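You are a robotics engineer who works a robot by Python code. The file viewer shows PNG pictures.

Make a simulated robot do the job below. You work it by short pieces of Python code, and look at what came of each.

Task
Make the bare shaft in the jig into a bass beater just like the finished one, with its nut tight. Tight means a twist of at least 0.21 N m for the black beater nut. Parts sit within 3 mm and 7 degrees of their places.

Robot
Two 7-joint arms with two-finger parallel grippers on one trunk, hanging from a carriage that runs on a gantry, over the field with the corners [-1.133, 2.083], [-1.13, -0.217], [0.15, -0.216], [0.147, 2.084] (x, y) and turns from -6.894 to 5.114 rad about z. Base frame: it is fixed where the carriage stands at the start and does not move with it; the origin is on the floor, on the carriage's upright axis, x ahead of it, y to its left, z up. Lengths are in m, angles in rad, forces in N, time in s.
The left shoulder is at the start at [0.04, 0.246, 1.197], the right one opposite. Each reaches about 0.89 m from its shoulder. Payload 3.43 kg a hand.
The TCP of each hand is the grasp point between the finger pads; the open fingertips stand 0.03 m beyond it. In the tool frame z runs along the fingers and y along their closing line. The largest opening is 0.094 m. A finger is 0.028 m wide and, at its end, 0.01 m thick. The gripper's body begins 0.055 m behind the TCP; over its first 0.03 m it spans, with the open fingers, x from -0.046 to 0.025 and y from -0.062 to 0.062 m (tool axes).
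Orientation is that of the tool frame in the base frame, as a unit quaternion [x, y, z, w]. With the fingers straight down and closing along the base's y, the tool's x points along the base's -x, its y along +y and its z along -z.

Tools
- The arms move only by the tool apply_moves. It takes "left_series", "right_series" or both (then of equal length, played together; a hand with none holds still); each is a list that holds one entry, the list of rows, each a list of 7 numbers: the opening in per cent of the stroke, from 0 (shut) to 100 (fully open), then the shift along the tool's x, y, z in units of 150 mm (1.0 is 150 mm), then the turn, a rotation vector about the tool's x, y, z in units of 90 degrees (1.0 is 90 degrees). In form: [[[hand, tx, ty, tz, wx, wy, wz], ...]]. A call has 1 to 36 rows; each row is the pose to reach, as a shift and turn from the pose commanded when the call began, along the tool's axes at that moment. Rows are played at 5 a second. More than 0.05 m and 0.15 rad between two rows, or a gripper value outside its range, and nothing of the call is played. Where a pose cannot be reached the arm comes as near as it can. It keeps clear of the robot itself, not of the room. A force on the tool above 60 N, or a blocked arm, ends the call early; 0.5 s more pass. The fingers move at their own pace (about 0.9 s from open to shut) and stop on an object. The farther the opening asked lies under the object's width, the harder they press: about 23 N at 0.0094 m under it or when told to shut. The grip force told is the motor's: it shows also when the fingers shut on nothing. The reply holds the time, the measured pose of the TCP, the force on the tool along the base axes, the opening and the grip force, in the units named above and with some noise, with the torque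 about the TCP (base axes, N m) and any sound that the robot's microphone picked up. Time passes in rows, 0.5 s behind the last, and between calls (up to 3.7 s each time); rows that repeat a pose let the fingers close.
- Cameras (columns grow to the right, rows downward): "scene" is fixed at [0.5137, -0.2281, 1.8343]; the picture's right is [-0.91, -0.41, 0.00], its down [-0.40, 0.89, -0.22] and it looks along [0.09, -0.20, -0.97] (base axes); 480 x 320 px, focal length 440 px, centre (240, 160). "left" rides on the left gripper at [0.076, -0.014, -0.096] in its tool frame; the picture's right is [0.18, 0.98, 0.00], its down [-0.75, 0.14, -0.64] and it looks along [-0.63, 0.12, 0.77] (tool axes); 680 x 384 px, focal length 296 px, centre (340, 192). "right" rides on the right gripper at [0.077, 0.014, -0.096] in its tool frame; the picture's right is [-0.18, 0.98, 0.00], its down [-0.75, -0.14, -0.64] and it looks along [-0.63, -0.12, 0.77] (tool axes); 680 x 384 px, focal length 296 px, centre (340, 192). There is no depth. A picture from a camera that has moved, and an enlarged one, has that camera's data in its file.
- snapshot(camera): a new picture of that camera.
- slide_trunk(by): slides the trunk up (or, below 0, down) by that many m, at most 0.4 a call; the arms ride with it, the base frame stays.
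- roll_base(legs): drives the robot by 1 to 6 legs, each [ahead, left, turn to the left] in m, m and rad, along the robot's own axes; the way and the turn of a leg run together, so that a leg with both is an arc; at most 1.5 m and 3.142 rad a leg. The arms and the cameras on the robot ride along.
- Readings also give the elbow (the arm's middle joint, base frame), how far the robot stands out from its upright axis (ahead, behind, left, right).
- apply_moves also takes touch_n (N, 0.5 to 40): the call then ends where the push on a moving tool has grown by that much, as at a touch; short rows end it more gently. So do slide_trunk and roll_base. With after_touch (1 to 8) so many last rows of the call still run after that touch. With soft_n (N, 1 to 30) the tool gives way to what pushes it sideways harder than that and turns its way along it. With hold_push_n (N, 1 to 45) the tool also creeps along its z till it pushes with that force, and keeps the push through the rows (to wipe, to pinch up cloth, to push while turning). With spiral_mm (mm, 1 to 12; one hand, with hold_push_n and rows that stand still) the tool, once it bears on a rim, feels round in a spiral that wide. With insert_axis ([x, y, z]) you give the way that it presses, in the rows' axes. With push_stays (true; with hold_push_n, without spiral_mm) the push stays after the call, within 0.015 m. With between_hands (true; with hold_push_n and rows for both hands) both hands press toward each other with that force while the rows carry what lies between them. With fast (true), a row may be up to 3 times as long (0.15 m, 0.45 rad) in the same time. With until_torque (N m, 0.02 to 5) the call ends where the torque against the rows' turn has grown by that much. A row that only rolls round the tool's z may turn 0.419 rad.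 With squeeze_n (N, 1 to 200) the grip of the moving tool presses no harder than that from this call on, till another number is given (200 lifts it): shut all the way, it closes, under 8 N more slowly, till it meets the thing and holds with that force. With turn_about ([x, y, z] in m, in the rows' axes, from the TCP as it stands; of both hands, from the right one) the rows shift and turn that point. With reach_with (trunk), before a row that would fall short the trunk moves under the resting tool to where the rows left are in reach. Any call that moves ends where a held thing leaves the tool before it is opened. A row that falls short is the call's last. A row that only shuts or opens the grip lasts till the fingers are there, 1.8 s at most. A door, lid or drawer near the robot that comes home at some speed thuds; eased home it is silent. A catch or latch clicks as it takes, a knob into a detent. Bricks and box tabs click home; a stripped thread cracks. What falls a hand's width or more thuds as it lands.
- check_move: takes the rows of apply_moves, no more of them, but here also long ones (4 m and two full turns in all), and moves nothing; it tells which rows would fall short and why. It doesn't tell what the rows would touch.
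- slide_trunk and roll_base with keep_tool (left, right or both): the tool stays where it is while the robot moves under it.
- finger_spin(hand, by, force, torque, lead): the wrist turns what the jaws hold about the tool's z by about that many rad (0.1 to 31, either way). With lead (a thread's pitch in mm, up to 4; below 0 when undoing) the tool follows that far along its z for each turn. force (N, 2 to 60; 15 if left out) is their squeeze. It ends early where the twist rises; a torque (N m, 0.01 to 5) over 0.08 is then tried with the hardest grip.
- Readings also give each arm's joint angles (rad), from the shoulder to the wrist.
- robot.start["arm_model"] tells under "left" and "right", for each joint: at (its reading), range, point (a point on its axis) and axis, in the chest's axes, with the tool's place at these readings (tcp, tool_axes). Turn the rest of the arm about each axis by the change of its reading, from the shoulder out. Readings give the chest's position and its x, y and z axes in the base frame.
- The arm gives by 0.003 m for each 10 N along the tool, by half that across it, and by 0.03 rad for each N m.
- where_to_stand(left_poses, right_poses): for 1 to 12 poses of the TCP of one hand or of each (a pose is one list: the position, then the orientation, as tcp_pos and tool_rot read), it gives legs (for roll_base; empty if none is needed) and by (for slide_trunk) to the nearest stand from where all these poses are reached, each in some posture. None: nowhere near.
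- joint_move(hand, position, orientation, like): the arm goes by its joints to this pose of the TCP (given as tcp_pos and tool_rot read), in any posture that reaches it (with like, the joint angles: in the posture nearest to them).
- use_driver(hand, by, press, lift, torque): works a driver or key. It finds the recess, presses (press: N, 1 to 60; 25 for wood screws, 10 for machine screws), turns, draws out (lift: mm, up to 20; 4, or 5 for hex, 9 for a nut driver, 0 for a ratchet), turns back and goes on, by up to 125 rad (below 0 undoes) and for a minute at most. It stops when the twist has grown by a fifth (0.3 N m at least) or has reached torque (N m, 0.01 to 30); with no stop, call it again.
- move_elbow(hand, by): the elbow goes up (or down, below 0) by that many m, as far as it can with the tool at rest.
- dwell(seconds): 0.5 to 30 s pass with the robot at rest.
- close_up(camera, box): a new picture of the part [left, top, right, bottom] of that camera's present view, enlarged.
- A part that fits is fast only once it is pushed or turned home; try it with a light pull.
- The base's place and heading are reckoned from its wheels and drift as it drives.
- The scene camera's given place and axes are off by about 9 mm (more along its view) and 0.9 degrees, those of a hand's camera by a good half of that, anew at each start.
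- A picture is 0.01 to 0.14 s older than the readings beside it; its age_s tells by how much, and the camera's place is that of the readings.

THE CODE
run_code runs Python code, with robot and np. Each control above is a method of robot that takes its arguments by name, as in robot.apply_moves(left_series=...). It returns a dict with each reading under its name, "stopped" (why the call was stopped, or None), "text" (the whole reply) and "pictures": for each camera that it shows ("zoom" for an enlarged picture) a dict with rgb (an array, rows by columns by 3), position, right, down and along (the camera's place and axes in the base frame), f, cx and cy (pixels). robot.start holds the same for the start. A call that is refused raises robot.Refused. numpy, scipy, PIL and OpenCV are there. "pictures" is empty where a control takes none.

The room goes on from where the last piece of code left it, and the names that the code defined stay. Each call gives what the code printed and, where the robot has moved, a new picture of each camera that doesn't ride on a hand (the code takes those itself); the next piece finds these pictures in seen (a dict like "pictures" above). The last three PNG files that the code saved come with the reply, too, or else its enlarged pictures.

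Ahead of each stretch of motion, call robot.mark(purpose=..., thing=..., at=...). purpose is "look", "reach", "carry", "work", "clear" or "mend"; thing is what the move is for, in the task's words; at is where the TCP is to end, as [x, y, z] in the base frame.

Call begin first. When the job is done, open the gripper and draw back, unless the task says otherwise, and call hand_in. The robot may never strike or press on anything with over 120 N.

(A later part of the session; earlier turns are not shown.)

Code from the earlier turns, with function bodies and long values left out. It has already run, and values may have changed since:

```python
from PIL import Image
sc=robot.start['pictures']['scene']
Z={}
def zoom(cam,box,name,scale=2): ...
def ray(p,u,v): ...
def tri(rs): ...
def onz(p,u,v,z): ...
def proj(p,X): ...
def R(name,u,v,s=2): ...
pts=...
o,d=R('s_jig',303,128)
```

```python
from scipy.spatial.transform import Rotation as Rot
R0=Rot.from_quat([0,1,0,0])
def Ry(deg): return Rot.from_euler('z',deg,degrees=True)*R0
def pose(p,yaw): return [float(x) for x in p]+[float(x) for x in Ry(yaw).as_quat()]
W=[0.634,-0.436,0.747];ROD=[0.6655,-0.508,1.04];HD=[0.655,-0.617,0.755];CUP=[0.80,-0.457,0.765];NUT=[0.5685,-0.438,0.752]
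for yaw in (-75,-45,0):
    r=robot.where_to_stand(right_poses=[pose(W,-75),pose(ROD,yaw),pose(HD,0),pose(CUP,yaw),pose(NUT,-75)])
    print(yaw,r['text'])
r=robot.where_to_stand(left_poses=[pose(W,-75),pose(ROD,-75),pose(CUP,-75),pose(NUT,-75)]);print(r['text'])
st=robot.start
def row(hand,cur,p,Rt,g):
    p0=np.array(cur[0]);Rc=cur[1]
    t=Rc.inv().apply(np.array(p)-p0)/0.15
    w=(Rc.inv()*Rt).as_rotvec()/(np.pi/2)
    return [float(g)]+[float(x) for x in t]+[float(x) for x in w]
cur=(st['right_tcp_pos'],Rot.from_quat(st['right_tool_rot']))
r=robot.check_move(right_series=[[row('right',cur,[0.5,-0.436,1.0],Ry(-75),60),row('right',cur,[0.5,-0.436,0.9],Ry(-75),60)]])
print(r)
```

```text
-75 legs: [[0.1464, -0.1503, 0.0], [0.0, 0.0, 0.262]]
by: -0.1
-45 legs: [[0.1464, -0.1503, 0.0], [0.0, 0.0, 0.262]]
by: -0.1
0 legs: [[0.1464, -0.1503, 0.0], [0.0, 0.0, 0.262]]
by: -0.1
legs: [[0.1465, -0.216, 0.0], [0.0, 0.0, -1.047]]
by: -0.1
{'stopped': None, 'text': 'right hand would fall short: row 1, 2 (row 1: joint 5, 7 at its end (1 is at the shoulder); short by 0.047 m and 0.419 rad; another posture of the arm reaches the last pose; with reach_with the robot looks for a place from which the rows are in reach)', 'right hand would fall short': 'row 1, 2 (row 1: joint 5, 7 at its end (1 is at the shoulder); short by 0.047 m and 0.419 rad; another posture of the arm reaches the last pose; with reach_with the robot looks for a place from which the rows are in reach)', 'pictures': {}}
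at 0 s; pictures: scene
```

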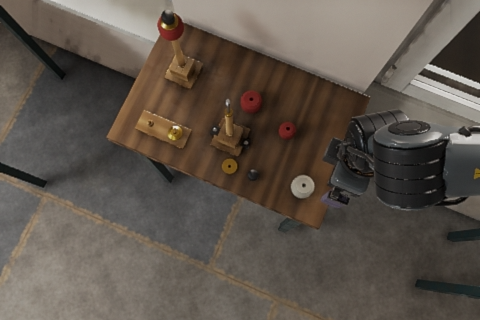

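```python
from scipy.optimize import least_squares
AM=robot.start['arm_model']
def fk(hand,q,stand):
    m=AM[hand];Rm=np.eye(3);t=np.zeros(3)
    P=[];A=[]
    for i in range(7):
        p=np.array(m['point'][i]);a=np.array(m['axis'][i]);a=a/np.linalg.norm(a)
        P.append(Rm@p+t);A.append(Rm@a)
        Ri=Rot.from_rotvec(a*(q[i]-m['at'][i])).as_matrix()
        t=Rm@(p-Ri@p)+t;Rm=Rm@Ri
    tcp=Rm@np.array(m['tcp'])+t;Rt=Rm@np.array(m['tool_axes']).T
    x,y,h,z=stand
    B=Rot.from_euler('z',h).as_matrix();o=np.array([x,y,z])
    return np.array(P)@B.T+o,np.array(A)@B.T,B@tcp+o,B@Rt
def ik(hand,q0,stand,p,Rt,n=60):
    q=np.array(q0,float);rg=np.array(AM[hand]['range'])
    for it in range(n):
        P,A,tcp,Rc=fk(hand,q,stand)
        e=np.r_[np.array(p)-tcp,0.2*(Rt*Rot.from_matrix(Rc).inv()).as_rotvec()]
        if np.linalg.norm(e)<2e-4: break
        J=np.r_[np.cross(A,tcp-P).T,0.2*A.T]
        free=np.ones(7)
        for k in range(3):
            Jf=J*free
            dq=Jf.T@np.linalg.solve(Jf@Jf.T+1e-4*np.eye(6),e)
            bad=((q+dq>rg[:,1]-0.03)&(dq>0))|((q+dq<rg[:,0]+0.03)&(dq<0))
            if not (bad&(free>0)).any(): break
            free[bad]=0
        s=np.abs(dq).max()
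        if s>0.2: dq*=0.2/s
        q=np.clip(q+dq,rg[:,0]+0.02,rg[:,1]-0.02)
    return q,np.linalg.norm(e)
def segd(a,b,c,d):
    s=np.linspace(0,1,25)[:,None];X=a+(b-a)*s
    u=d-c;t=np.clip((X-c)@u/(u@u),0,1)[:,None]
    return np.linalg.norm(X-(c+t*u),axis=1).min()
SH=(np.array([0.6655,-0.508,0.72]),np.array([0.6655,-0.508,0.99]))
FIN=(np.array([0.855,-0.628,0.72]),np.array([0.855,-0.628,1.0]))
def clear(hand,q,stand):
    P,A,tcp,Rc=fk(hand,q,stand)
    caps={'fore':(P[3],P[4],0.048),'m5':(P[4]-0.025*A[4],P[4]+0.025*A[4],0.045),'m6':(P[5]-0.025*A[5],P[5]+0.025*A[5],0.043),'box':(P[6],P[6]+0.05*A[5]*(1 if hand=='right' else -1),0.022)}
    out={k:round(min(segd(a,b,*SH)-r-0.008,segd(a,b,*FIN)-r-0.03),3) for k,(a,b,r) in caps.items()}
    out['wall']=round(min(P[3][1]-0.07,P[4][1]-0.06)+0.76,3)
    return out,P[3]
def path(hand,q,stand,cur,tgt,n=10):
    p0,Ra=cur;p1,Rb=tgt;w=(Rb*Ra.inv()).as_rotvec();worst=0
    for s in np.linspace(0,1,n+1)[1:]:
        q,e=ik(hand,q,stand,np.array(p0)+(np.array(p1)-p0)*s,Rot.from_rotvec(w*s)*Ra);worst=max(worst,e)
    return q,worst
qR=np.array(AM['right']['at']);qL=np.array(AM['left']['at'])
def trial(stand,seq,hand='right'):
    q=qR if hand=='right' else qL
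    _,_,t,Rc=fk(hand,q,stand);cur=(t,Rot.from_matrix(Rc))
    print('stand',stand,'tcp',t)
    for n,p,y in seq:
        tg=(np.array(p),Ry(y));q,e=path(hand,q,stand,cur,tg);cur=tg
        c,el=clear(hand,q,stand)
        print(f'{n:6s}',y,'e %.3f'%e,q.round(2),c,el.round(2))
up=lambda p,z:[p[0],p[1],z]
seq=[('Wup',up(W,1.0),-75),('W',W,-75),('Wup',up(W,1.04),-75),('rod',ROD,-45),('rodlo',up(ROD,0.96),-45),('rod',ROD,-45),('Hup',up(HD,1.04),0),('H',HD,0),('Hup',up(HD,1.05),0),('Cup',up(CUP,1.05),-45),('C',CUP,-45),('Cup',up(CUP,1.05),-45),('rod',ROD,-45),('Nup',up(NUT,1.0),-45),('N',NUT,-45)]
for s in [(0.146,-0.15,0.262,1.1),(0.146,-0.15,0.262,1.2),(0.146,-0.05,0.0,1.1),(0.146,-0.15,0.0,1.1),(0.146,0,0.262,1.1)]:
    trial(s,seq)
```

```text
63  2.51  0.15  1.11 -1.29  0.95  1.64] {'fore': np.float64(0.244), 'm5': np.float64(0.225), 'm6': np.float64(0.221), 'box': np.float64(0.187), 'wall': np.float64(0.146)} [ 0.37 -0.49  1.31]
Cup    -45 e 0.047 [-0.96  2.54  0.94  0.98 -1.43  0.52  2.66] {'fore': np.float64(0.242), 'm5': np.float64(0.255), 'm6': np.float64(0.188), 'box': np.float64(0.176), 'wall': np.float64(0.222)} [ 0.44 -0.47  1.25]
C      -45 e 0.096 [-1.02  2.54  0.41  1.42 -0.72  0.39  2.94] {'fore': np.float64(0.059), 'm5': np.float64(0.062), 'm6': np.float64(-0.002), 'box': np.float64(0.046), 'wall': np.float64(0.211)} [ 0.44 -0.48  1.22]
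Cup    -45 e 0.087 [-0.86  2.54  0.56  1.08 -0.92  0.83  2.93] {'fore': np.float64(0.208), 'm5': np.float64(0.198), 'm6': np.float64(0.158), 'box': np.float64(0.155), 'wall': np.float64(0.215)} [ 0.42 -0.48  1.27]
rod    -45 e 0.074 [-0.63  2.45  0.5   1.36 -1.4   0.73  2.7 ] {'fore': np.float64(0.247), 'm5': np.float64(0.237), 'm6': np.float64(0.189), 'box': np.float64(0.155), 'wall': np.float64(0.189)} [ 0.37 -0.5   1.3 ]
Nup    -45 e 0.023 [-0.45  2.22  0.56  1.87 -1.4   0.6   2.95] {'fore': np.float64(0.247), 'm5': np.float64(0.249), 'm6': np.float64(0.173), 'box': np.float64(0.147), 'wall': np.float64(0.135)} [ 0.31 -0.56  1.29]
N      -45 e 0.064 [-0.8   2.13  0.19  1.97 -0.65  0.15  2.95] {'fore': np.float64(0.086), 'm5': np.float64(0.071), 'm6': np.float64(0.062), 'box': np.float64(0.075), 'wall': np.float64(0.111)} [ 0.34 -0.58  1.21]
stand (0.146, -0.15, 0.0, 1.1) tcp [ 0.5592 -0.5808  1.0196]
Wup    -75 e 0.141 [-0.74  2.55  0.39  1.31 -1.32  1.21  2.87] {'fore': np.float64(0.191), 'm5': np.float64(0.174), 'm6': np.float64(0.154), 'box': np.float64(0.128), 'wall': np.float64(0.113)} [ 0.4  -0.58  1.29]
W      -75 e 0.223 [-0.8   1.78  0.22  2.15 -0.38 -0.22  2.87] {'fore': np.float64(0.17), 'm5': np.float64(0.168), 'm6': np.float64(0.117), 'box': np.float64(0.089), 'wall': np.float64(-0.036)} [ 0.26 -0.73  1.13]
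Wup    -75 e 0.215 [-0.58  2.55  0.07  1.46 -0.8   1.35  2.87] {'fore': np.float64(0.192), 'm5': np.float64(0.174), 'm6': np.float64(0.162), 'box': np.float64(0.129), 'wall': np.float64(0.097)} [ 0.37 -0.58  1.32]
rod    -45 e 0.201 [-0.44  2.55  0.22  1.62 -0.8   0.92  2.87] {'fore': np.float64(0.233), 'm5': np.float64(0.219), 'm6': np.float64(0.187), 'box': np.float64(0.153), 'wall': np.float64(0.109)} [ 0.34 -0.58  1.34]
rodlo  -45 e 0.055 [-0.77  2.5   0.57  1.5  -1.2   0.73  2.87] {'fore': np.float64(0.169), 'm5': np.float64(0.159), 'm6': np.float64(0.114), 'box': np.float64(0.081), 'wall': np.float64(0.105)} [ 0.4  -0.58  1.28]
rod    -45 e 0.042 [-0.58  2.55  0.49  1.51 -1.2   0.85  2.87] {'fore': np.float64(0.241), 'm5': np.float64(0.228), 'm6': np.float64(0.19), 'box': np.float64(0.156), 'wall': np.float64(0.116)} [ 0.37 -0.57  1.33]
Hup    0 e 0.000 [-0.51  2.54  0.24  1.46 -1.15  0.85  2.03] {'fore': np.float64(0.243), 'm5': np.float64(0.226), 'm6': np.float64(0.208), 'box': np.float64(0.177), 'wall': np.float64(0.107)} [ 0.35 -0.58  1.33]
H      0 e 0.000 [-1.06  2.36  0.35  1.51 -0.74  0.4   2.25] {'fore': np.float64(0.038), 'm5': np.float64(0.029), 'm6': np.float64(0.043), 'box': np.float64(0.053), 'wall': np.float64(0.063)} [ 0.42 -0.63  1.2 ]
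Hup    0 e 0.000 [-0.52  2.51  0.31  1.42 -1.26  0.84  1.96] {'fore': np.float64(0.253), 'm5': np.float64(0.236), 'm6': np.float64(0.218), 'box': np.float64(0.188), 'wall': np.float64(0.102)} [ 0.35 -0.59  1.33]
Cup    -45 e 0.057 [-0.99  2.52  1.12  1.19 -1.41  0.44  2.92] {'fore': np.float64(0.235), 'm5': np.float64(0.244), 'm6': np.float64(0.18), 'box': np.float64(0.167), 'wall': np.float64(0.121)} [ 0.44 -0.57  1.25]
C      -45 e 0.097 [-1.11  2.52  0.61  1.42 -0.74  0.4   2.94] {'fore': np.float64(0.026), 'm5': np.float64(0.02), 'm6': np.float64(-0.006), 'box': np.float64(0.038), 'wall': np.float64(0.112)} [ 0.45 -0.58  1.2 ]
Cup    -45 e 0.084 [-0.91  2.52  0.96  1.25 -1.26  0.54  2.98] {'fore': np.float64(0.235), 'm5': np.float64(0.234), 'm6': np.float64(0.177), 'box': np.float64(0.164), 'wall': np.float64(0.119)} [ 0.43 -0.57  1.26]
rod    -45 e 0.055 [-0.68  2.48  0.74  1.52 -1.43  0.66  2.96] {'fore': np.float64(0.249), 'm5': np.float64(0.241), 'm6': np.float64(0.189), 'box': np.float64(0.155), 'wall': np.float64(0.101)} [ 0.38 -0.59  1.3 ]
Nup    -45 e 0.062 [-0.66  2.37  0.8   1.82 -1.43  0.72  2.96] {'fore': np.float64(0.235), 'm5': np.float64(0.234), 'm6': np.float64(0.164), 'box': np.float64(0.136), 'wall': np.float64(0.075)} [ 0.36 -0.62  1.29]
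N      -45 e 0.126 [-0.66  2.08  0.13  2.21 -0.56  0.    2.96] {'fore': np.float64(0.138), 'm5': np.float64(0.128), 'm6': np.float64(0.101), 'box': np.float64(0.098), 'wall': np.float64(-0.001)} [ 0.31 -0.69  1.21]
stand (0.146, 0, 0.262, 1.1) tcp [ 0.6567 -0.3091  1.0196]
Wup    -75 e 0.068 [-0.22  2.27 -0.08  1.51 -1.41  0.86  2.92] {'fore': np.float64(0.22), 'm5': np.float64(0.213), 'm6': np.float64(0.158), 'box': np.float64(0.126), 'wall': np.float64(0.231)} [ 0.39 -0.46  1.3 ]
W      -75 e 0.076 [-0.28  1.32  0.22  1.62 -1.41 -0.13  2.92] {'fore': np.float64(-0.012), 'm5': np.float64(-0.012), 'm6': np.float64(-0.016), 'box': np.float64(0.01), 'wall': np.float64(0.146)} [ 0.34 -0.54  1.02]
Wup    -75 e 0.076 [-0.21  2.4  -0.13  1.49 -1.41  0.98  2.92] {'fore': np.float64(0.258), 'm5': np.float64(0.249), 'm6': np.float64(0.201), 'box': np.float64(0.169), 'wall': np.float64(0.26)} [ 0.39 -0.43  1.34]
rod    -45 e 0.050 [-0.11  2.28 -0.14  1.49 -1.35  0.73  2.61] {'fore': np.float64(0.247), 'm5': np.float64(0.237), 'm6': np.float64(0.189), 'box': np.float64(0.155), 'wall': np.float64(0.227)} [ 0.37 -0.46  1.31]
rodlo  -45 e 0.000 [-0.12  2.14 -0.17  1.58 -1.25  0.56  2.71] {'fore': np.float64(0.174), 'm5': np.float64(0.169), 'm6': np.float64(0.109), 'box': np.float64(0.075), 'wall': np.float64(0.198)} [ 0.37 -0.49  1.27]
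rod    -45 e 0.000 [-0.11  2.28 -0.14  1.49 -1.35  0.73  2.61] {'fore': np.float64(0.247), 'm5': np.float64(0.237), 'm6': np.float64(0.189), 'box': np.float64(0.155), 'wall': np.float64(0.227)} [ 0.37 -0.46  1.31]
Hup    0 e 0.000 [-0.24  2.36 -0.46  1.22 -1.13  0.97  1.62] {'fore': np.float64(0.232), 'm5': np.float64(0.213), 'm6': np.float64(0.212), 'box': np.float64(0.179), 'wall': np.float64(0.147)} [ 0.39 -0.45  1.32]
H      0 e 0.000 [-0.63  1.92 -0.19  1.27 -0.8   0.5   1.82] {'fore': np.float64(0.023), 'm5': np.float64(0.006), 'm6': np.float64(0.053), 'box': np.float64(0.073), 'wall': np.float64(0.119)} [ 0.42 -0.51  1.17]
Hup    0 e 0.000 [-0.24  2.37 -0.45  1.19 -1.16  0.99  1.58] {'fore': np.float64(0.241), 'm5': np.float64(0.221), 'm6': np.float64(0.222), 'box': np.float64(0.186), 'wall': np.float64(0.148)} [ 0.39 -0.44  1.32]
Cup    -45 e 0.005 [-0.72  2.5   0.11  0.92 -1.31  1.01  2.55] {'fore': np.float64(0.262), 'm5': np.float64(0.265), 'm6': np.float64(0.221), 'box': np.float64(0.205), 'wall': np.float64(0.307)} [ 0.5  -0.37  1.29]
C      -45 e 0.014 [-1.08  2.25  0.26  1.19 -0.73  0.57  2.96] {'fore': np.float64(0.06), 'm5': np.float64(0.076), 'm6': np.float64(0.054), 'box': np.float64(0.101), 'wall': np.float64(0.267)} [ 0.52 -0.42  1.18]
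Cup    -45 e 0.000 [-0.79  2.54  0.11  0.82 -1.39  1.07  2.45] {'fore': np.float64(0.261), 'm5': np.float64(0.27), 'm6': np.float64(0.225), 'box': np.float64(0.203), 'wall': np.float64(0.311)} [ 0.51 -0.35  1.28]
rod    -45 e 0.000 [-0.11  2.23 -0.07  1.46 -1.44  0.67  2.57] {'fore': np.float64(0.249), 'm5': np.float64(0.24), 'm6': np.float64(0.189), 'box': np.float64(0.155), 'wall': np.float64(0.217)} [ 0.37 -0.47  1.3 ]
Nup    -45 e 0.000 [ 0.39  2.14 -0.3   2.04 -1.44  0.53  2.93] {'fore': np.float64(0.254), 'm5': np.float64(0.257), 'm6': np.float64(0.179), 'box': np.float64(0.153), 'wall': np.float64(0.173)} [ 0.29 -0.52  1.27]
N      -45 e 0.000 [ 0.44  1.75 -0.86  2.   -1.13 -0.02  2.93] {'fore': np.float64(0.066), 'm5': np.float64(0.047), 'm6': np.float64(0.062), 'box': np.float64(0.081), 'wall': np.float64(0.137)} [ 0.34 -0.55  1.14]
at 0 s; pictures: none, as the robot has not moved
```

```python
rgR=np.array(AM['right']['range'])
def manifold(hand,q0,stand,p,Rt,steps=14):
    q,e=ik(hand,q0,stand,p,Rt,n=120)
    if e>1e-3: return []
    rg=np.array(AM[hand]['range']);out=[q]
    for sg in (1,-1):
        qq=q.copy();prev=None
        for k in range(steps):
            P,A,tcp,Rc=fk(hand,qq,stand)
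            J=np.r_[np.cross(A,tcp-P).T,0.2*A.T]
            n=np.linalg.svd(J)[2][-1]
            if prev is None: n=n*sg*np.sign(n[2])
            elif n@prev<0: n=-n
            prev=n;q2=qq+0.2*n
            if (q2<rg[:,0]+0.02).any() or (q2>rg[:,1]-0.02).any(): break
            qq,e=ik(hand,q2,stand,p,Rt,n=10)
            if e>1e-3: break
            if sg==1: out.append(qq)
            else: out.insert(0,qq)
    return out
seed=np.array([-0.5,2.0,0.1,1.5,-0.9,0.5,2.2])
def summ(stand,p,y):
    ms=manifold('right',seed,stand,p,Ry(y))
    if not ms: return '   --   '
    cs=[min(clear('right',q,stand)[0].values()) for q in ms]
    return '%d:%d..%d'%(len(ms),min(cs)*1000,max(cs)*1000)
import time
t0=time.time()
for y,h in [(-0.1,0),(0,0),(0.05,0),(-0.05,0.15),(0.05,0.15),(0.0,0.3),(0.1,0.3),(0.1,0.5),(0.18,0.5)]:
    for z in (1.05,1.13,1.2):
        s=(0.146,y,h,z)
        print(s,' | '.join(n+' '+summ(s,p,yy) for n,p,yy in [('W',W,-62),('Wup',up(W,1.04),-62),('rod',ROD,-30),('H',HD,0),('C',CUP,-20),('N',NUT,-10)]))
print(time.time()-t0)
```

```text
(0.146, -0.1, 0, 1.05) W    --    | Wup    --    | rod    --    | H 7:17..33 | C    --    | N 6:54..67
(0.146, -0.1, 0, 1.13) W    --    | Wup    --    | rod 3:129..153 | H    --    | C    --    | N    --   
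(0.146, -0.1, 0, 1.2) W    --    | Wup    --    | rod 5:103..150 | H    --    | C    --    | N    --   
(0.146, 0, 0, 1.05) W    --    | Wup    --    | rod    --    | H    --    | C    --    | N 8:55..68
(0.146, 0, 0, 1.13) W    --    | Wup    --    | rod 4:155..155 | H    --    | C    --    | N 6:54..65
(0.146, 0, 0, 1.2) W    --    | Wup    --    | rod 6:155..155 | H    --    | C    --    | N    --   
(0.146, 0.05, 0, 1.05) W    --    | Wup 1:171..171 | rod    --    | H    --    | C    --    | N 10:56..68
(0.146, 0.05, 0, 1.13) W    --    | Wup    --    | rod 4:155..155 | H    --    | C    --    | N 7:58..68
(0.146, 0.05, 0, 1.2) W    --    | Wup    --    | rod 7:155..155 | H    --    | C    --    | N    --   
(0.146, -0.05, 0.15, 1.05) W    --    | Wup    --    | rod 2:155..155 | H 13:11..38 | C    --    | N 12:46..67
(0.146, -0.05, 0.15, 1.13) W    --    | Wup    --    | rod 5:155..155 | H 10:15..39 | C    --    | N 8:41..56
(0.146, -0.05, 0.15, 1.2) W    --    | Wup    --    | rod 7:132..155 | H    --    | C    --    | N    --   
(0.146, 0.05, 0.15, 1.05) W    --    | Wup    --    | rod 3:155..155 | H 15:-8..38 | C    --    | N 12:50..68
(0.146, 0.05, 0.15, 1.13) W    --    | Wup    --    | rod 6:155..155 | H    --    | C    --    | N 13:48..67
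(0.146, 0.05, 0.15, 1.2) W    --    | Wup    --    | rod 8:155..155 | H    --    | C    --    | N 8:53..62
(0.146, 0.0, 0.3, 1.05) W    --    | Wup    --    | rod 2:155..155 | H 19:3..37 | C 9:51..64 | N 14:48..68
(0.146, 0.0, 0.3, 1.13) W    --    | Wup    --    | rod 6:155..155 | H 16:7..38 | C    --    | N 23:36..58
(0.146, 0.0, 0.3, 1.2) W 3:-24..-15 | Wup    --    | rod 7:155..155 | H    --    | C    --    | N 24:39..51
(0.146, 0.1, 0.3, 1.05) W 9:9..27 | Wup 3:170..171 | rod 5:155..155 | H 18:-16..37 | C 7:60..71 | N 16:53..68
(0.146, 0.1, 0.3, 1.13) W 16:8..22 | Wup 2:170..171 | rod 8:155..155 | H 4:3..19 | C    --    | N 24:48..69
(0.146, 0.1, 0.3, 1.2) W 1:20..20 | Wup 2:171..171 | rod 11:155..155 | H 5:-23..-12 | C    --    | N 23:52..65
(0.146, 0.1, 0.5, 1.05) W 6:12..27 | Wup    --    | rod 5:155..155 | H 27:-17..36 | C 15:62..72 | N 19:52..69
(0.146, 0.1, 0.5, 1.13) W    --    | Wup 4:170..171 | rod 11:155..155 | H 22:-15..36 | C 8:65..71 | N 21:50..67
(0.146, 0.1, 0.5, 1.2) W    --    | Wup 3:170..171 | rod 12:155..155 | H 11:-24..4 | C    --    | N 22:47..64
(0.146, 0.18, 0.5, 1.05) W 9:18..27 | Wup 4:165..169 | rod 16:143..155 | H    --    | C 8:59..70 | N 21:47..69
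(0.146, 0.18, 0.5, 1.13) W 12:7..27 | Wup 6:167..171 | rod 13:155..155 | H    --    | C    --    | N 22:45..69
(0.146, 0.18, 0.5, 1.2) W 16:9..27 | Wup 6:168..171 | rod 12:155..155 | H    --    | C    --    | N 22:43..69
10.80753779411316
at 0 s; pictures: none, as the robot has not moved
```

```python
def emu(stand,seq):
    x,y,h,z=stand;B=Rot.from_euler('z',h)
    rows=[]
    for n,p,yaw in seq:
        pp=B.inv().apply(np.array(p)-[x,y,z])+[0,0,1.1967]
        rows.append(row('right',cur,pp,B.inv()*Ry(yaw),60))
    try: t=robot.check_move(right_series=[rows])['text']
    except robot.Refused as e: t='REF '+str(e)
    return t[:190]
seqA=[('Wpre',[0.62,-0.40,0.95],-62),('W',W,-62),('Wup',up(W,1.03),-62),('rod',up(ROD,1.035),-62),('rodlo',up(ROD,0.96),-62),('rod',up(ROD,1.035),-62),('Hup',up(HD,1.03),0),('H',HD,0),('Hup',up(HD,1.05),0),('rod',up(ROD,1.05),0),('Cup',up(CUP,1.03),0),('C',CUP,0),('Cup',up(CUP,1.03),0),('rod',ROD,0),('Nup',up(NUT,1.0),0),('N',NUT,0)]
for y,h in [(0.05,0.3),(0.1,0.3),(0.1,0.4),(0.14,0.4),(0.14,0.5),(0.1,0.5),(0.14,0.6),(0.14,0.3)]:
    for z in (1.05,1.1,1.15):
        print((y,h,z),emu((0.146,y,h,z),seqA))
```

```text
(0.05, 0.3, 1.05) right hand would fall short: row 1, 2, 3 (row 1: joint 5, 7 at its end (1 is at the shoulder); short by 0.02 m and 0.175 rad; another posture of the arm reaches the last pose; with reach_wit
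(0.05, 0.3, 1.1) right hand would fall short: row 1, 2, 3 (row 1: joint 5, 7 at its end (1 is at the shoulder); short by 0.026 m and 0.209 rad; another posture of the arm reaches the last pose; with reach_wi
(0.05, 0.3, 1.15) right hand would fall short: row 1, 2, 3, 12 (row 1: joint 5, 7 at its end (1 is at the shoulder); short by 0.035 m and 0.244 rad; another posture of the arm reaches the last pose; with reac
(0.1, 0.3, 1.05) every row is in reach
(0.1, 0.3, 1.1) right hand would fall short: row 12 (row 12: joint 1 at its end (1 is at the shoulder); short by 0.009 m and 0.0 rad; another posture of the arm reaches the last pose; with reach_with the ro
(0.1, 0.3, 1.15) right hand would fall short: row 8, 12, 13 (row 8: joint 1 at its end (1 is at the shoulder); short by 0.013 m and 0.0 rad; another posture of the arm reaches the last pose; with reach_with 
(0.1, 0.4, 1.05) every row is in reach
(0.1, 0.4, 1.1) every row is in reach
(0.1, 0.4, 1.15) right hand would fall short: row 12 (row 12: joint 1 at its end (1 is at the shoulder); short by 0.023 m and 0.0 rad; another posture of the arm reaches the last pose; with reach_with the ro
(0.14, 0.4, 1.05) every row is in reach
(0.14, 0.4, 1.1) every row is in reach
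(0.14, 0.4, 1.15) right hand would fall short: row 8, 12, 13 (row 8: joint 1 at its end (1 is at the shoulder); short by 0.035 m and 0.0 rad; another posture of the arm reaches the last pose; with reach_with 
(0.14, 0.5, 1.05) every row is in reach
(0.14, 0.5, 1.1) every row is in reach
(0.14, 0.5, 1.15) right hand would fall short: row 8, 12 (row 8: joint 1 at its end (1 is at the shoulder); short by 0.018 m and 0.0 rad; another posture of the arm reaches the last pose; with reach_with the 
(0.1, 0.5, 1.05) every row is in reach
(0.1, 0.5, 1.1) every row is in reach
(0.1, 0.5, 1.15) every row is in reach
(0.14, 0.6, 1.05) every row is in reach
(0.14, 0.6, 1.1) every row is in reach
(0.14, 0.6, 1.15) right hand would fall short: row 8 (row 8: joint 3 at its end (1 is at the shoulder); short by 0.031 m and 0.0 rad; another posture of the arm reaches the last pose; with reach_with the robo
(0.14, 0.3, 1.05) every row is in reach
(0.14, 0.3, 1.1) right hand would fall short: row 8, 12 (row 8: joint 1 at its end (1 is at the shoulder); short by 0.012 m and 0.0 rad; another posture of the arm reaches the last pose; with reach_with the 
(0.14, 0.3, 1.15) right hand would fall short: row 8, 9, 12, 13 (row 8: joint 1 at its end (1 is at the shoulder); short by 0.059 m and 0.0 rad; another posture of the arm reaches the last pose; with reach_wi
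at 0 s; pictures: scene
```

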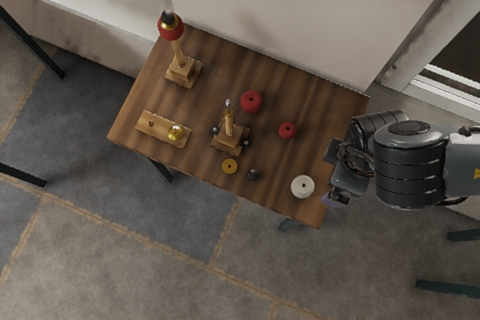

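```python
S={}
def upd(r,show=True):
    S['r']=r;S['p']=np.array(r['right_tcp_pos']);S['R']=Rot.from_quat(r['right_tool_rot'])
    if show:
        print('stopped:',r['stopped'],'t',r.get('time_s'))
        e=(S['R']*R0.inv()).as_euler('ZYX',degrees=True)
        print(' tcp',S['p'],'ypr',e.round(2),'F',r.get('right_force'),'T',r.get('right_torque'),'w',r.get('right_gripper_width'),'ff',r.get('right_finger_force'))
        print(' q',r.get('right_joint angles'),'elbow',r.get('right_elbow'),'chest',r.get('chest position'),'base',r.get('robot x, y, heading'))
        std=('left_','right_','time_s','trunk travel','robot x','stands out','chest')
        for l in r['text'].split('\n'):
            if not l.startswith(std): print(' >',l)
    return r
robot.mark(purpose='reach',thing='lower brass washer',at=[0.634,-0.436,0.747])
r=upd(robot.roll_base(legs=[[0.164,0.076,0.45]]))
r=upd(robot.slide_trunk(by=-0.11))
```

```text
stopped: None t 2.0
 tcp [ 0.7054 -0.0993  1.117 ] ypr [25.54  0.    0.  ] F [-0.6, 0.2, -0.1] T [-0.02, 0.01, 0.04] w 0.0942 ff 0.1
 q [-0.281, 2.227, 0.393, 1.895, -1.382, 0.602, 2.178] elbow [0.4788, -0.2907, 1.3967] chest [0.1463, 0.1103, 1.196] base [0.1427, 0.1129, 0.448]
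stopped: None t 3.9
 tcp [ 0.7049 -0.0989  1.0078] ypr [25.54  0.    0.  ] F [-0.6, -0.8, -0.1] T [0.0, 0.02, -0.01] w 0.0942 ff 0.1
 q [-0.281, 2.227, 0.393, 1.895, -1.384, 0.602, 2.178] elbow [0.4796, -0.2906, 1.2883] chest [0.1463, 0.1108, 1.0868] base [0.143, 0.1132, 0.448]
at 4 s; pictures: scene
```

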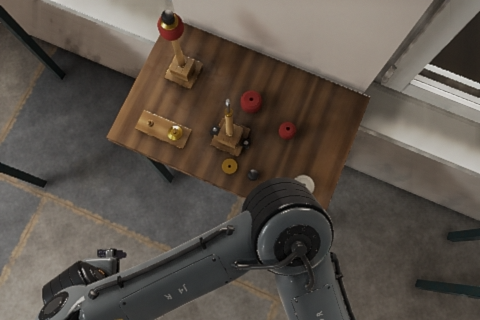

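```python
from scipy.interpolate import PchipInterpolator
def plan(wps,g0,step=0.035,astep=0.13,ease=True,minrows=2):
    """wps: list of (pos,Rot,grip). smooth path from the present pose"""
    p0,Rc=S['p'],S['R']
    V=[np.r_[0,0,0,0,0,0,g0]]
    for p,Rt,g in wps:
        V.append(np.r_[Rc.inv().apply(np.array(p)-p0),(Rc.inv()*Rt).as_rotvec(),g])
    V=np.array(V)
    L=np.r_[0,np.cumsum([max(np.linalg.norm(d[:3])/step,np.linalg.norm(d[3:6])/astep,1e-3) for d in np.diff(V,axis=0)])]
    f=PchipInterpolator(L,V,axis=0)
    n=max(minrows,int(np.ceil(L[-1]))+(1 if ease else 0))
    while True:
        t=np.linspace(0,1,n+1)
        if ease:
            v=np.minimum(1,np.minimum((np.arange(n)+0.7)/1.7,(n-np.arange(n)-0.4)/1.9));t=np.r_[0,np.cumsum(v)]/v.sum()
        X=f(t*L[-1]);D=np.diff(X,axis=0)
        if np.linalg.norm(D[:,:3],axis=1).max()<min(0.048,step*1.25) and np.linalg.norm(D[:,3:6],axis=1).max()<min(0.146,astep*1.25): break
        n+=1
    return [[float(np.clip(x[6],0,100))]+[float(a) for a in x[:3]/0.15]+[float(a) for a in x[3:6]/(np.pi/2)] for x in X[1:]]
S['g']=100
def go(wps,check=True,step=0.035,astep=0.13,ease=True,minrows=2,**kw):
    rows=plan(wps,S['g'],step,astep,ease,minrows)
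    if check:
        t=robot.check_move(right_series=[rows])['text']
        if 'every row' not in t:
            print('NOT MOVED',t);return None
    print(len(rows),'rows')
    r=robot.apply_moves(right_series=[rows],**kw);S['g']=rows[-1][0]
    return upd(r)
def snap(name,scale=2,cam='right'):
    p=robot.snapshot(camera=cam)['pictures'][cam];Z[name]=p;p['tcp']=S['p'].copy();p['R']=S['R']
    im=Image.fromarray(p['rgb']);im.resize((im.width*scale,im.height*scale),Image.BICUBIC).save(name+'.png');return p
def camat(p,Rt):
    return dict(position=np.array(p)+Rt.apply([0.077,0.014,-0.096]),right=Rt.apply([-0.185,0.9828,0]),down=Rt.apply([-0.754,-0.142,-0.641]),along=Rt.apply([-0.63,-0.118,0.7675]),f=296.2,cx=340,cy=192)
def zoomat(X,name,k=6,cam='right',scale=2):
    p=robot.snapshot(camera=cam)['pictures'][cam]
    H,Wd=p['rgb'].shape[:2];u,v=proj(p,X);w,h=Wd/k,H/k
    l=int(np.clip(u-w/2,0,Wd-w));t=int(np.clip(v-h/2,0,H-h))
    q=zoom(cam,[l,t,int(l+w),int(t+h)],name,scale);q['tcp']=S['p'].copy();q['R']=S['R'];return q
p=[0.675,-0.225,0.925]
for yaw in (-4,-8,-12):
  for tilt in (8,14):
    az=np.radians(-58);ax=np.array([np.sin(az),-np.cos(az),0])
    Rt=Rot.from_rotvec(ax*np.radians(tilt))*Ry(yaw)
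    c=camat(p,Rt)
    print(yaw,tilt,c['position'],[proj(c,[0.855,-0.628,z]).round() for z in (0.9,0.935,0.975,1.01)],proj(c,[0.6655,-0.508,0.93]).round())
```

```text
-4 8 [ 0.5924 -0.1948  1.0122] [array([ 64., 315.]), array([ 41., 346.]), array([ 10., 387.]), array([-21., 430.])] [-101.  237.]
-4 14 [ 0.5877 -0.1874  1.0045] [array([ 90., 280.]), array([ 70., 307.]), array([ 45., 341.]), array([ 19., 376.])] [-61. 207.]
-8 8 [ 0.5939 -0.1896  1.0117] [array([ 90., 324.]), array([ 70., 355.]), array([ 44., 395.]), array([ 17., 435.])] [-67. 256.]
-8 14 [ 0.5893 -0.1822  1.0036] [array([113., 290.]), array([ 95., 316.]), array([ 73., 350.]), array([ 51., 383.])] [-31. 226.]
-12 8 [ 0.5958 -0.1845  1.0112] [array([115., 332.]), array([ 98., 362.]), array([ 75., 401.]), array([ 52., 440.])] [-34. 273.]
-12 14 [ 0.5913 -0.1772  1.0028] [array([134., 298.]), array([120., 324.]), array([101., 357.]), array([ 82., 390.])] [ -4. 243.]
at 4 s; pictures: none, as the robot has not moved
```

```python
az=np.radians(-58);ax=np.array([np.sin(az),-np.cos(az),0])
Rt=Rot.from_rotvec(ax*np.radians(14))*Ry(-2)
r=go([([0.675,-0.225,0.925],Rt,62)])
snap('v1');zoomat([0.855,-0.628,0.95],'v1z',k=5)
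```

```text
6 rows
stopped: None t 6.2
 tcp [ 0.6751 -0.224   0.9248] ypr [ -1.18  -7.62 -11.66] F [-0.7, 0.0, 0.0] T [0.01, 0.01, -0.01] w 0.0578 ff 0.2
 q [0.058, 2.19, -0.206, 2.138, -1.22, 0.227, 2.606] elbow [0.4266, -0.336, 1.2774] chest [0.146, 0.1108, 1.0863] base [0.1429, 0.1132, 0.448]
 > right joints allow a turn about the tool's z of: [0.349, -5.585]
v1z 5.00 times; it has an f, cx and cy of its own (384, 680, 3) 1481.0 1700.0 -418.0
at 6 s; pictures: scene, v1.png, v1z.png
```

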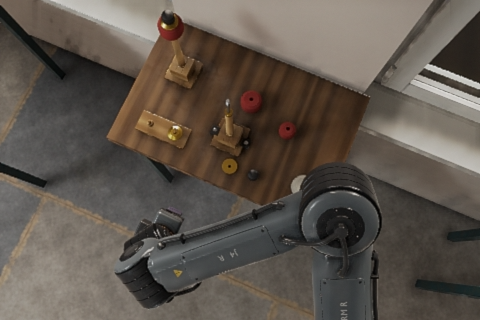

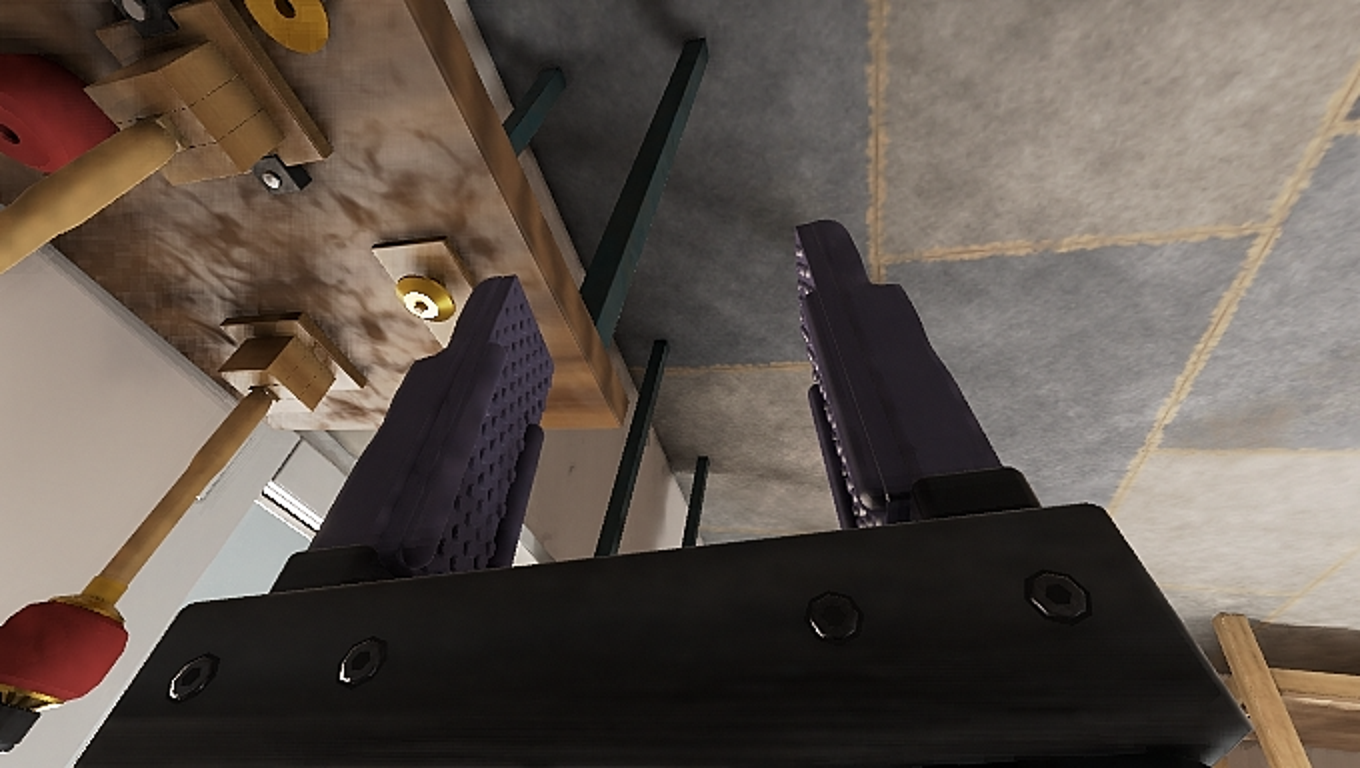

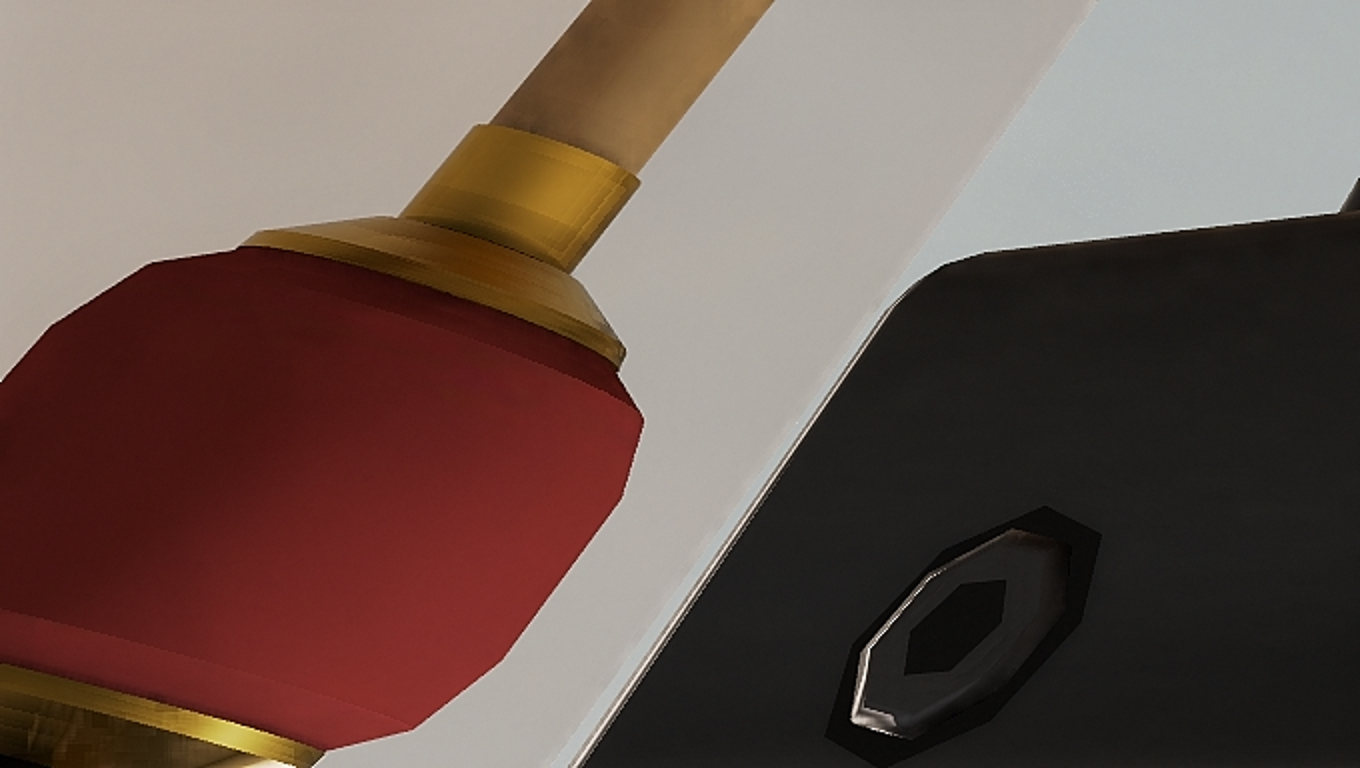

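```python
def zb(l,t,name,k=6,cam='right',scale=2):
    w,h=(680/k,384/k) if cam!='scene' else (480/k,320/k)
    q=zoom(cam,[l,t,int(l+w),int(t+h)],name,scale);q['tcp']=S['p'].copy();q['R']=S['R'];return q
zb(0,320,'v1top');zb(55,0,'v1jig');zb(120,75,'v1cup',k=4)
```

```text
v1top 6.00 times; it has an f, cx and cy of its own (384, 680, 3) 1777.2 2040.0 -768.0
v1jig 6.00 times; it has an f, cx and cy of its own (384, 680, 3) 1777.2 1711.0 1152.0
v1cup 4.00 times; it has an f, cx and cy of its own (384, 680, 3) 1184.8 880.0 468.0
at 6 s; pictures: v1top.png, v1jig.png, v1cup.png
```

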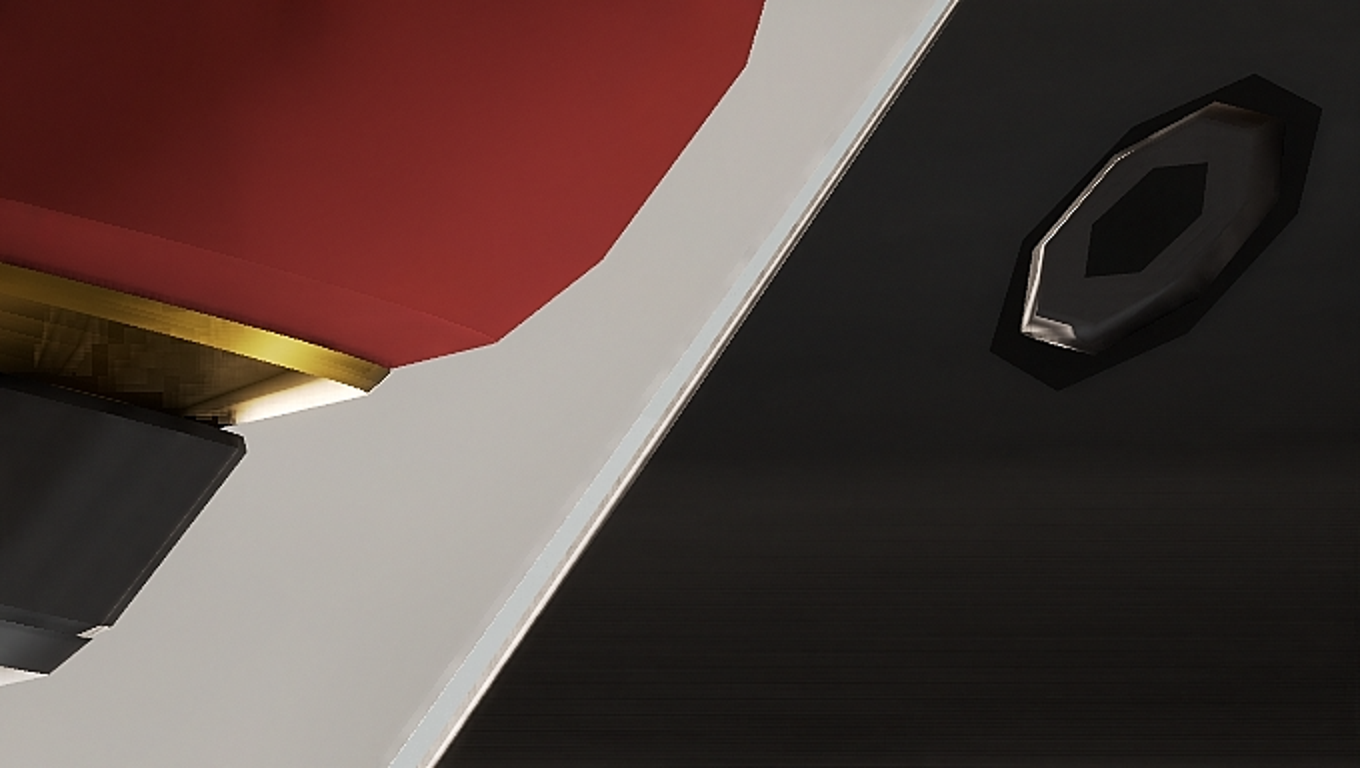

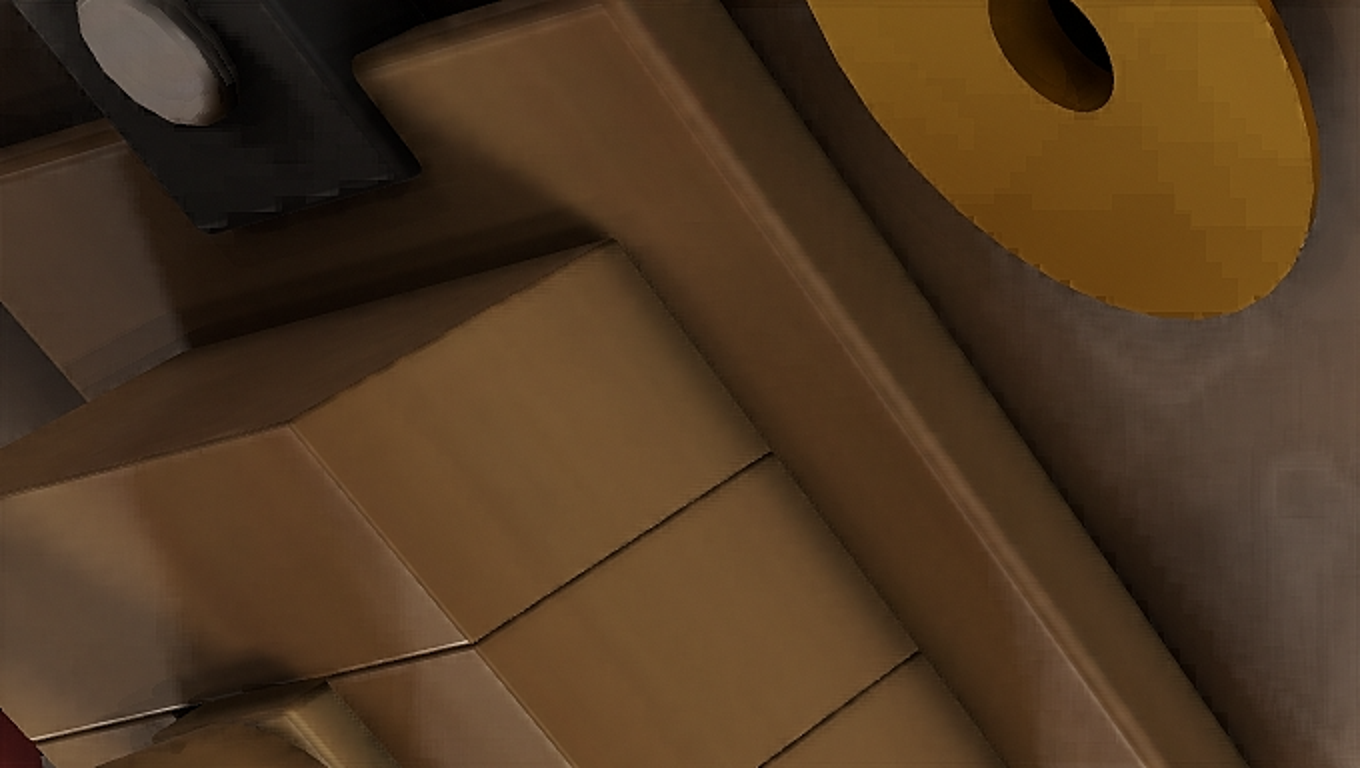

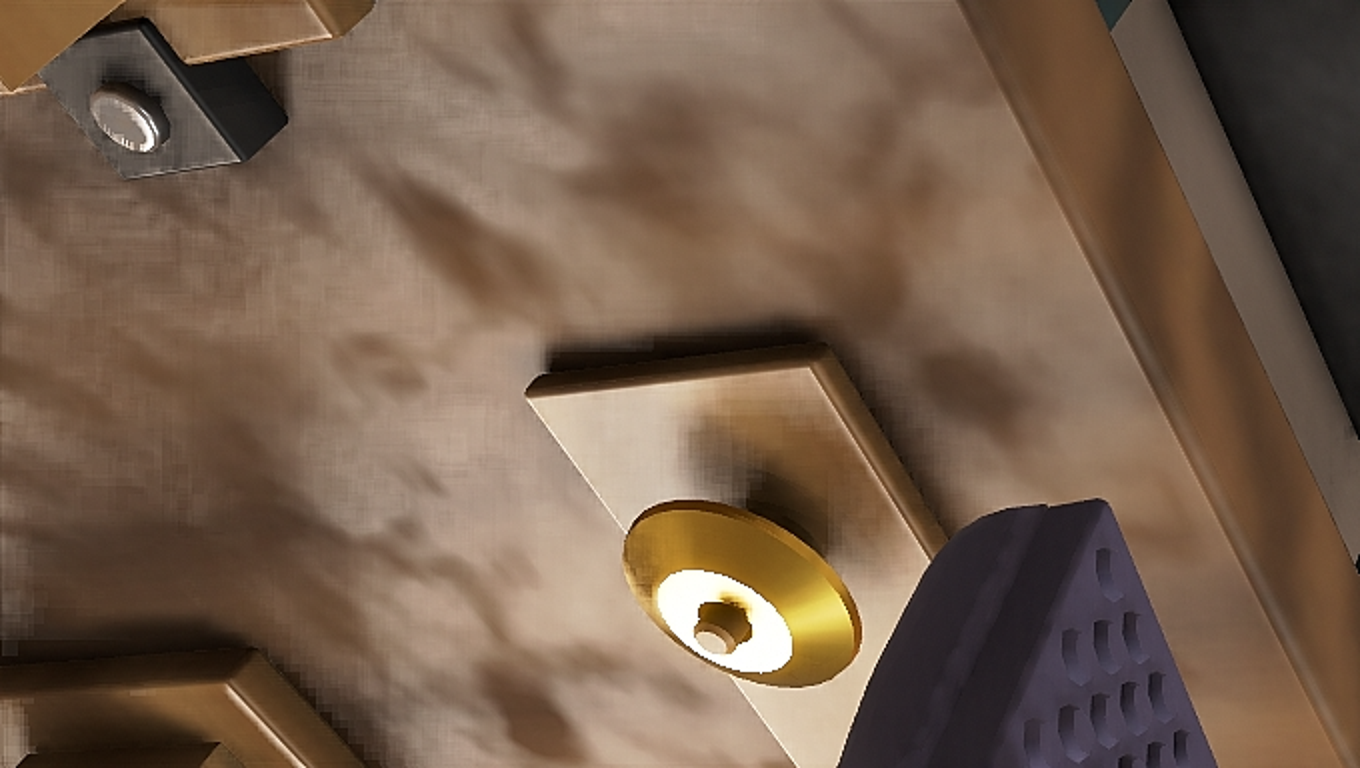

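```python
r=go([([0.622,-0.405,0.86],Ry(-62),56)])
if r:
    snap('v2')
    stand=(*S['r']['chest position'][:2],S['r']['robot x, y, heading'][2],S['r']['chest position'][2])
    print(clear('right',np.array(S['r']['right_joint angles']),stand))
```

```text
10 rows
stopped: None t 9.0
 tcp [ 0.6218 -0.4054  0.8589] ypr [-62.01  -0.12   0.47] F [1.2, -0.3, -0.1] T [-0.04, -0.01, -0.01] w 0.053 ff 0.0
 q [0.574, 2.154, -1.038, 1.827, -1.079, 0.37, 3.014] elbow [0.3503, -0.394, 1.2336] chest [0.146, 0.1108, 1.0867] base [0.1429, 0.1132, 0.448]
 > right joints allow a turn about the tool's z of: [0.0, -6.283]
({'fore': np.float64(0.136), 'm5': np.float64(0.13), 'm6': np.float64(0.075), 'box': np.float64(0.081), 'wall': np.float64(0.295)}, array([ 0.3494, -0.3948,  1.2331]))
at 9 s; pictures: scene, v2.png
```

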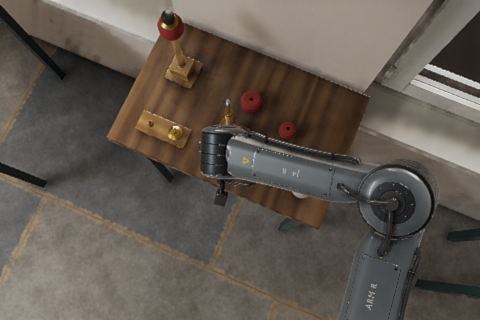

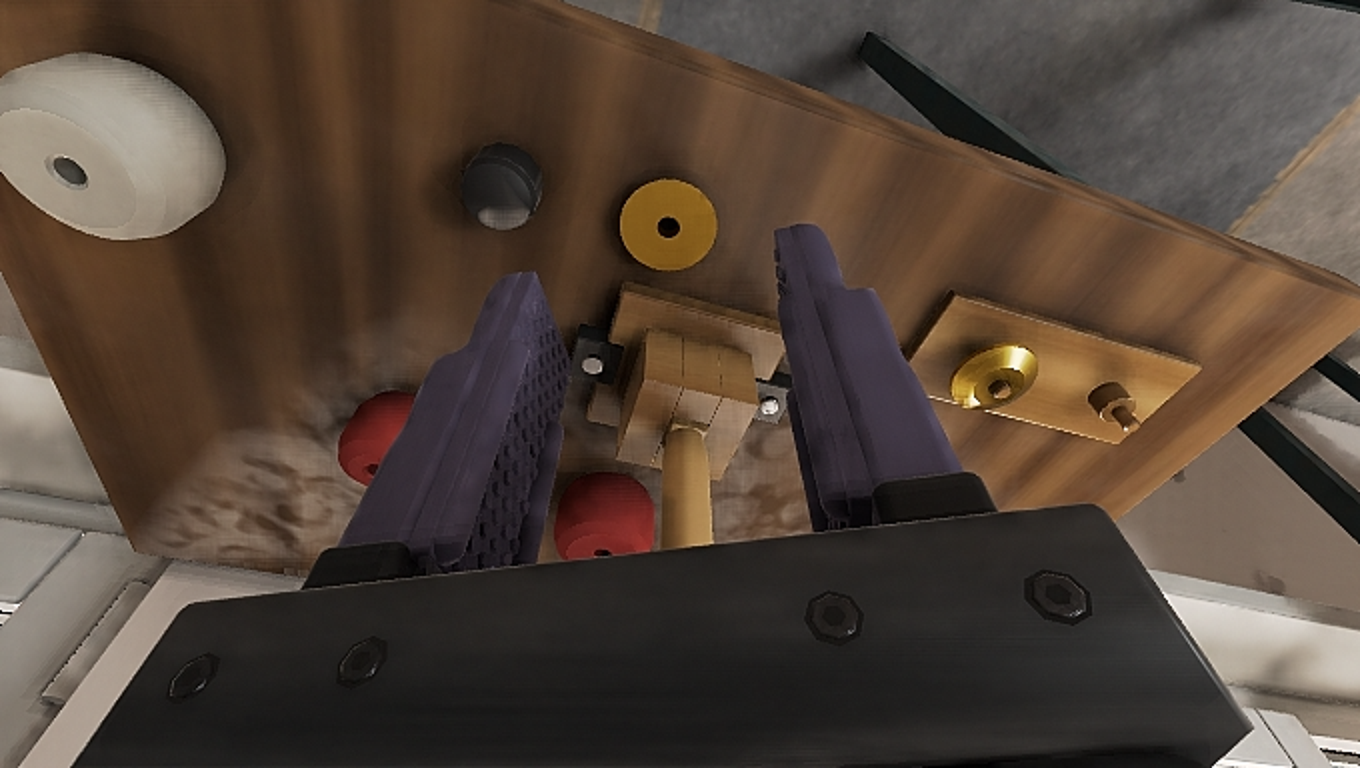

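```python
zb(280,80,'v2w');zb(280,155,'v2jig');zb(465,162,'v2cup')
```

```text
v2w 6.00 times; it has an f, cx and cy of its own (384, 680, 3) 1777.2 361.0 672.0
v2jig 6.00 times; it has an f, cx and cy of its own (384, 680, 3) 1777.2 361.0 222.0
v2cup 6.00 times; it has an f, cx and cy of its own (384, 680, 3) 1777.2 -749.0 180.0
at 9 s; pictures: v2w.png, v2jig.png, v2cup.png
```

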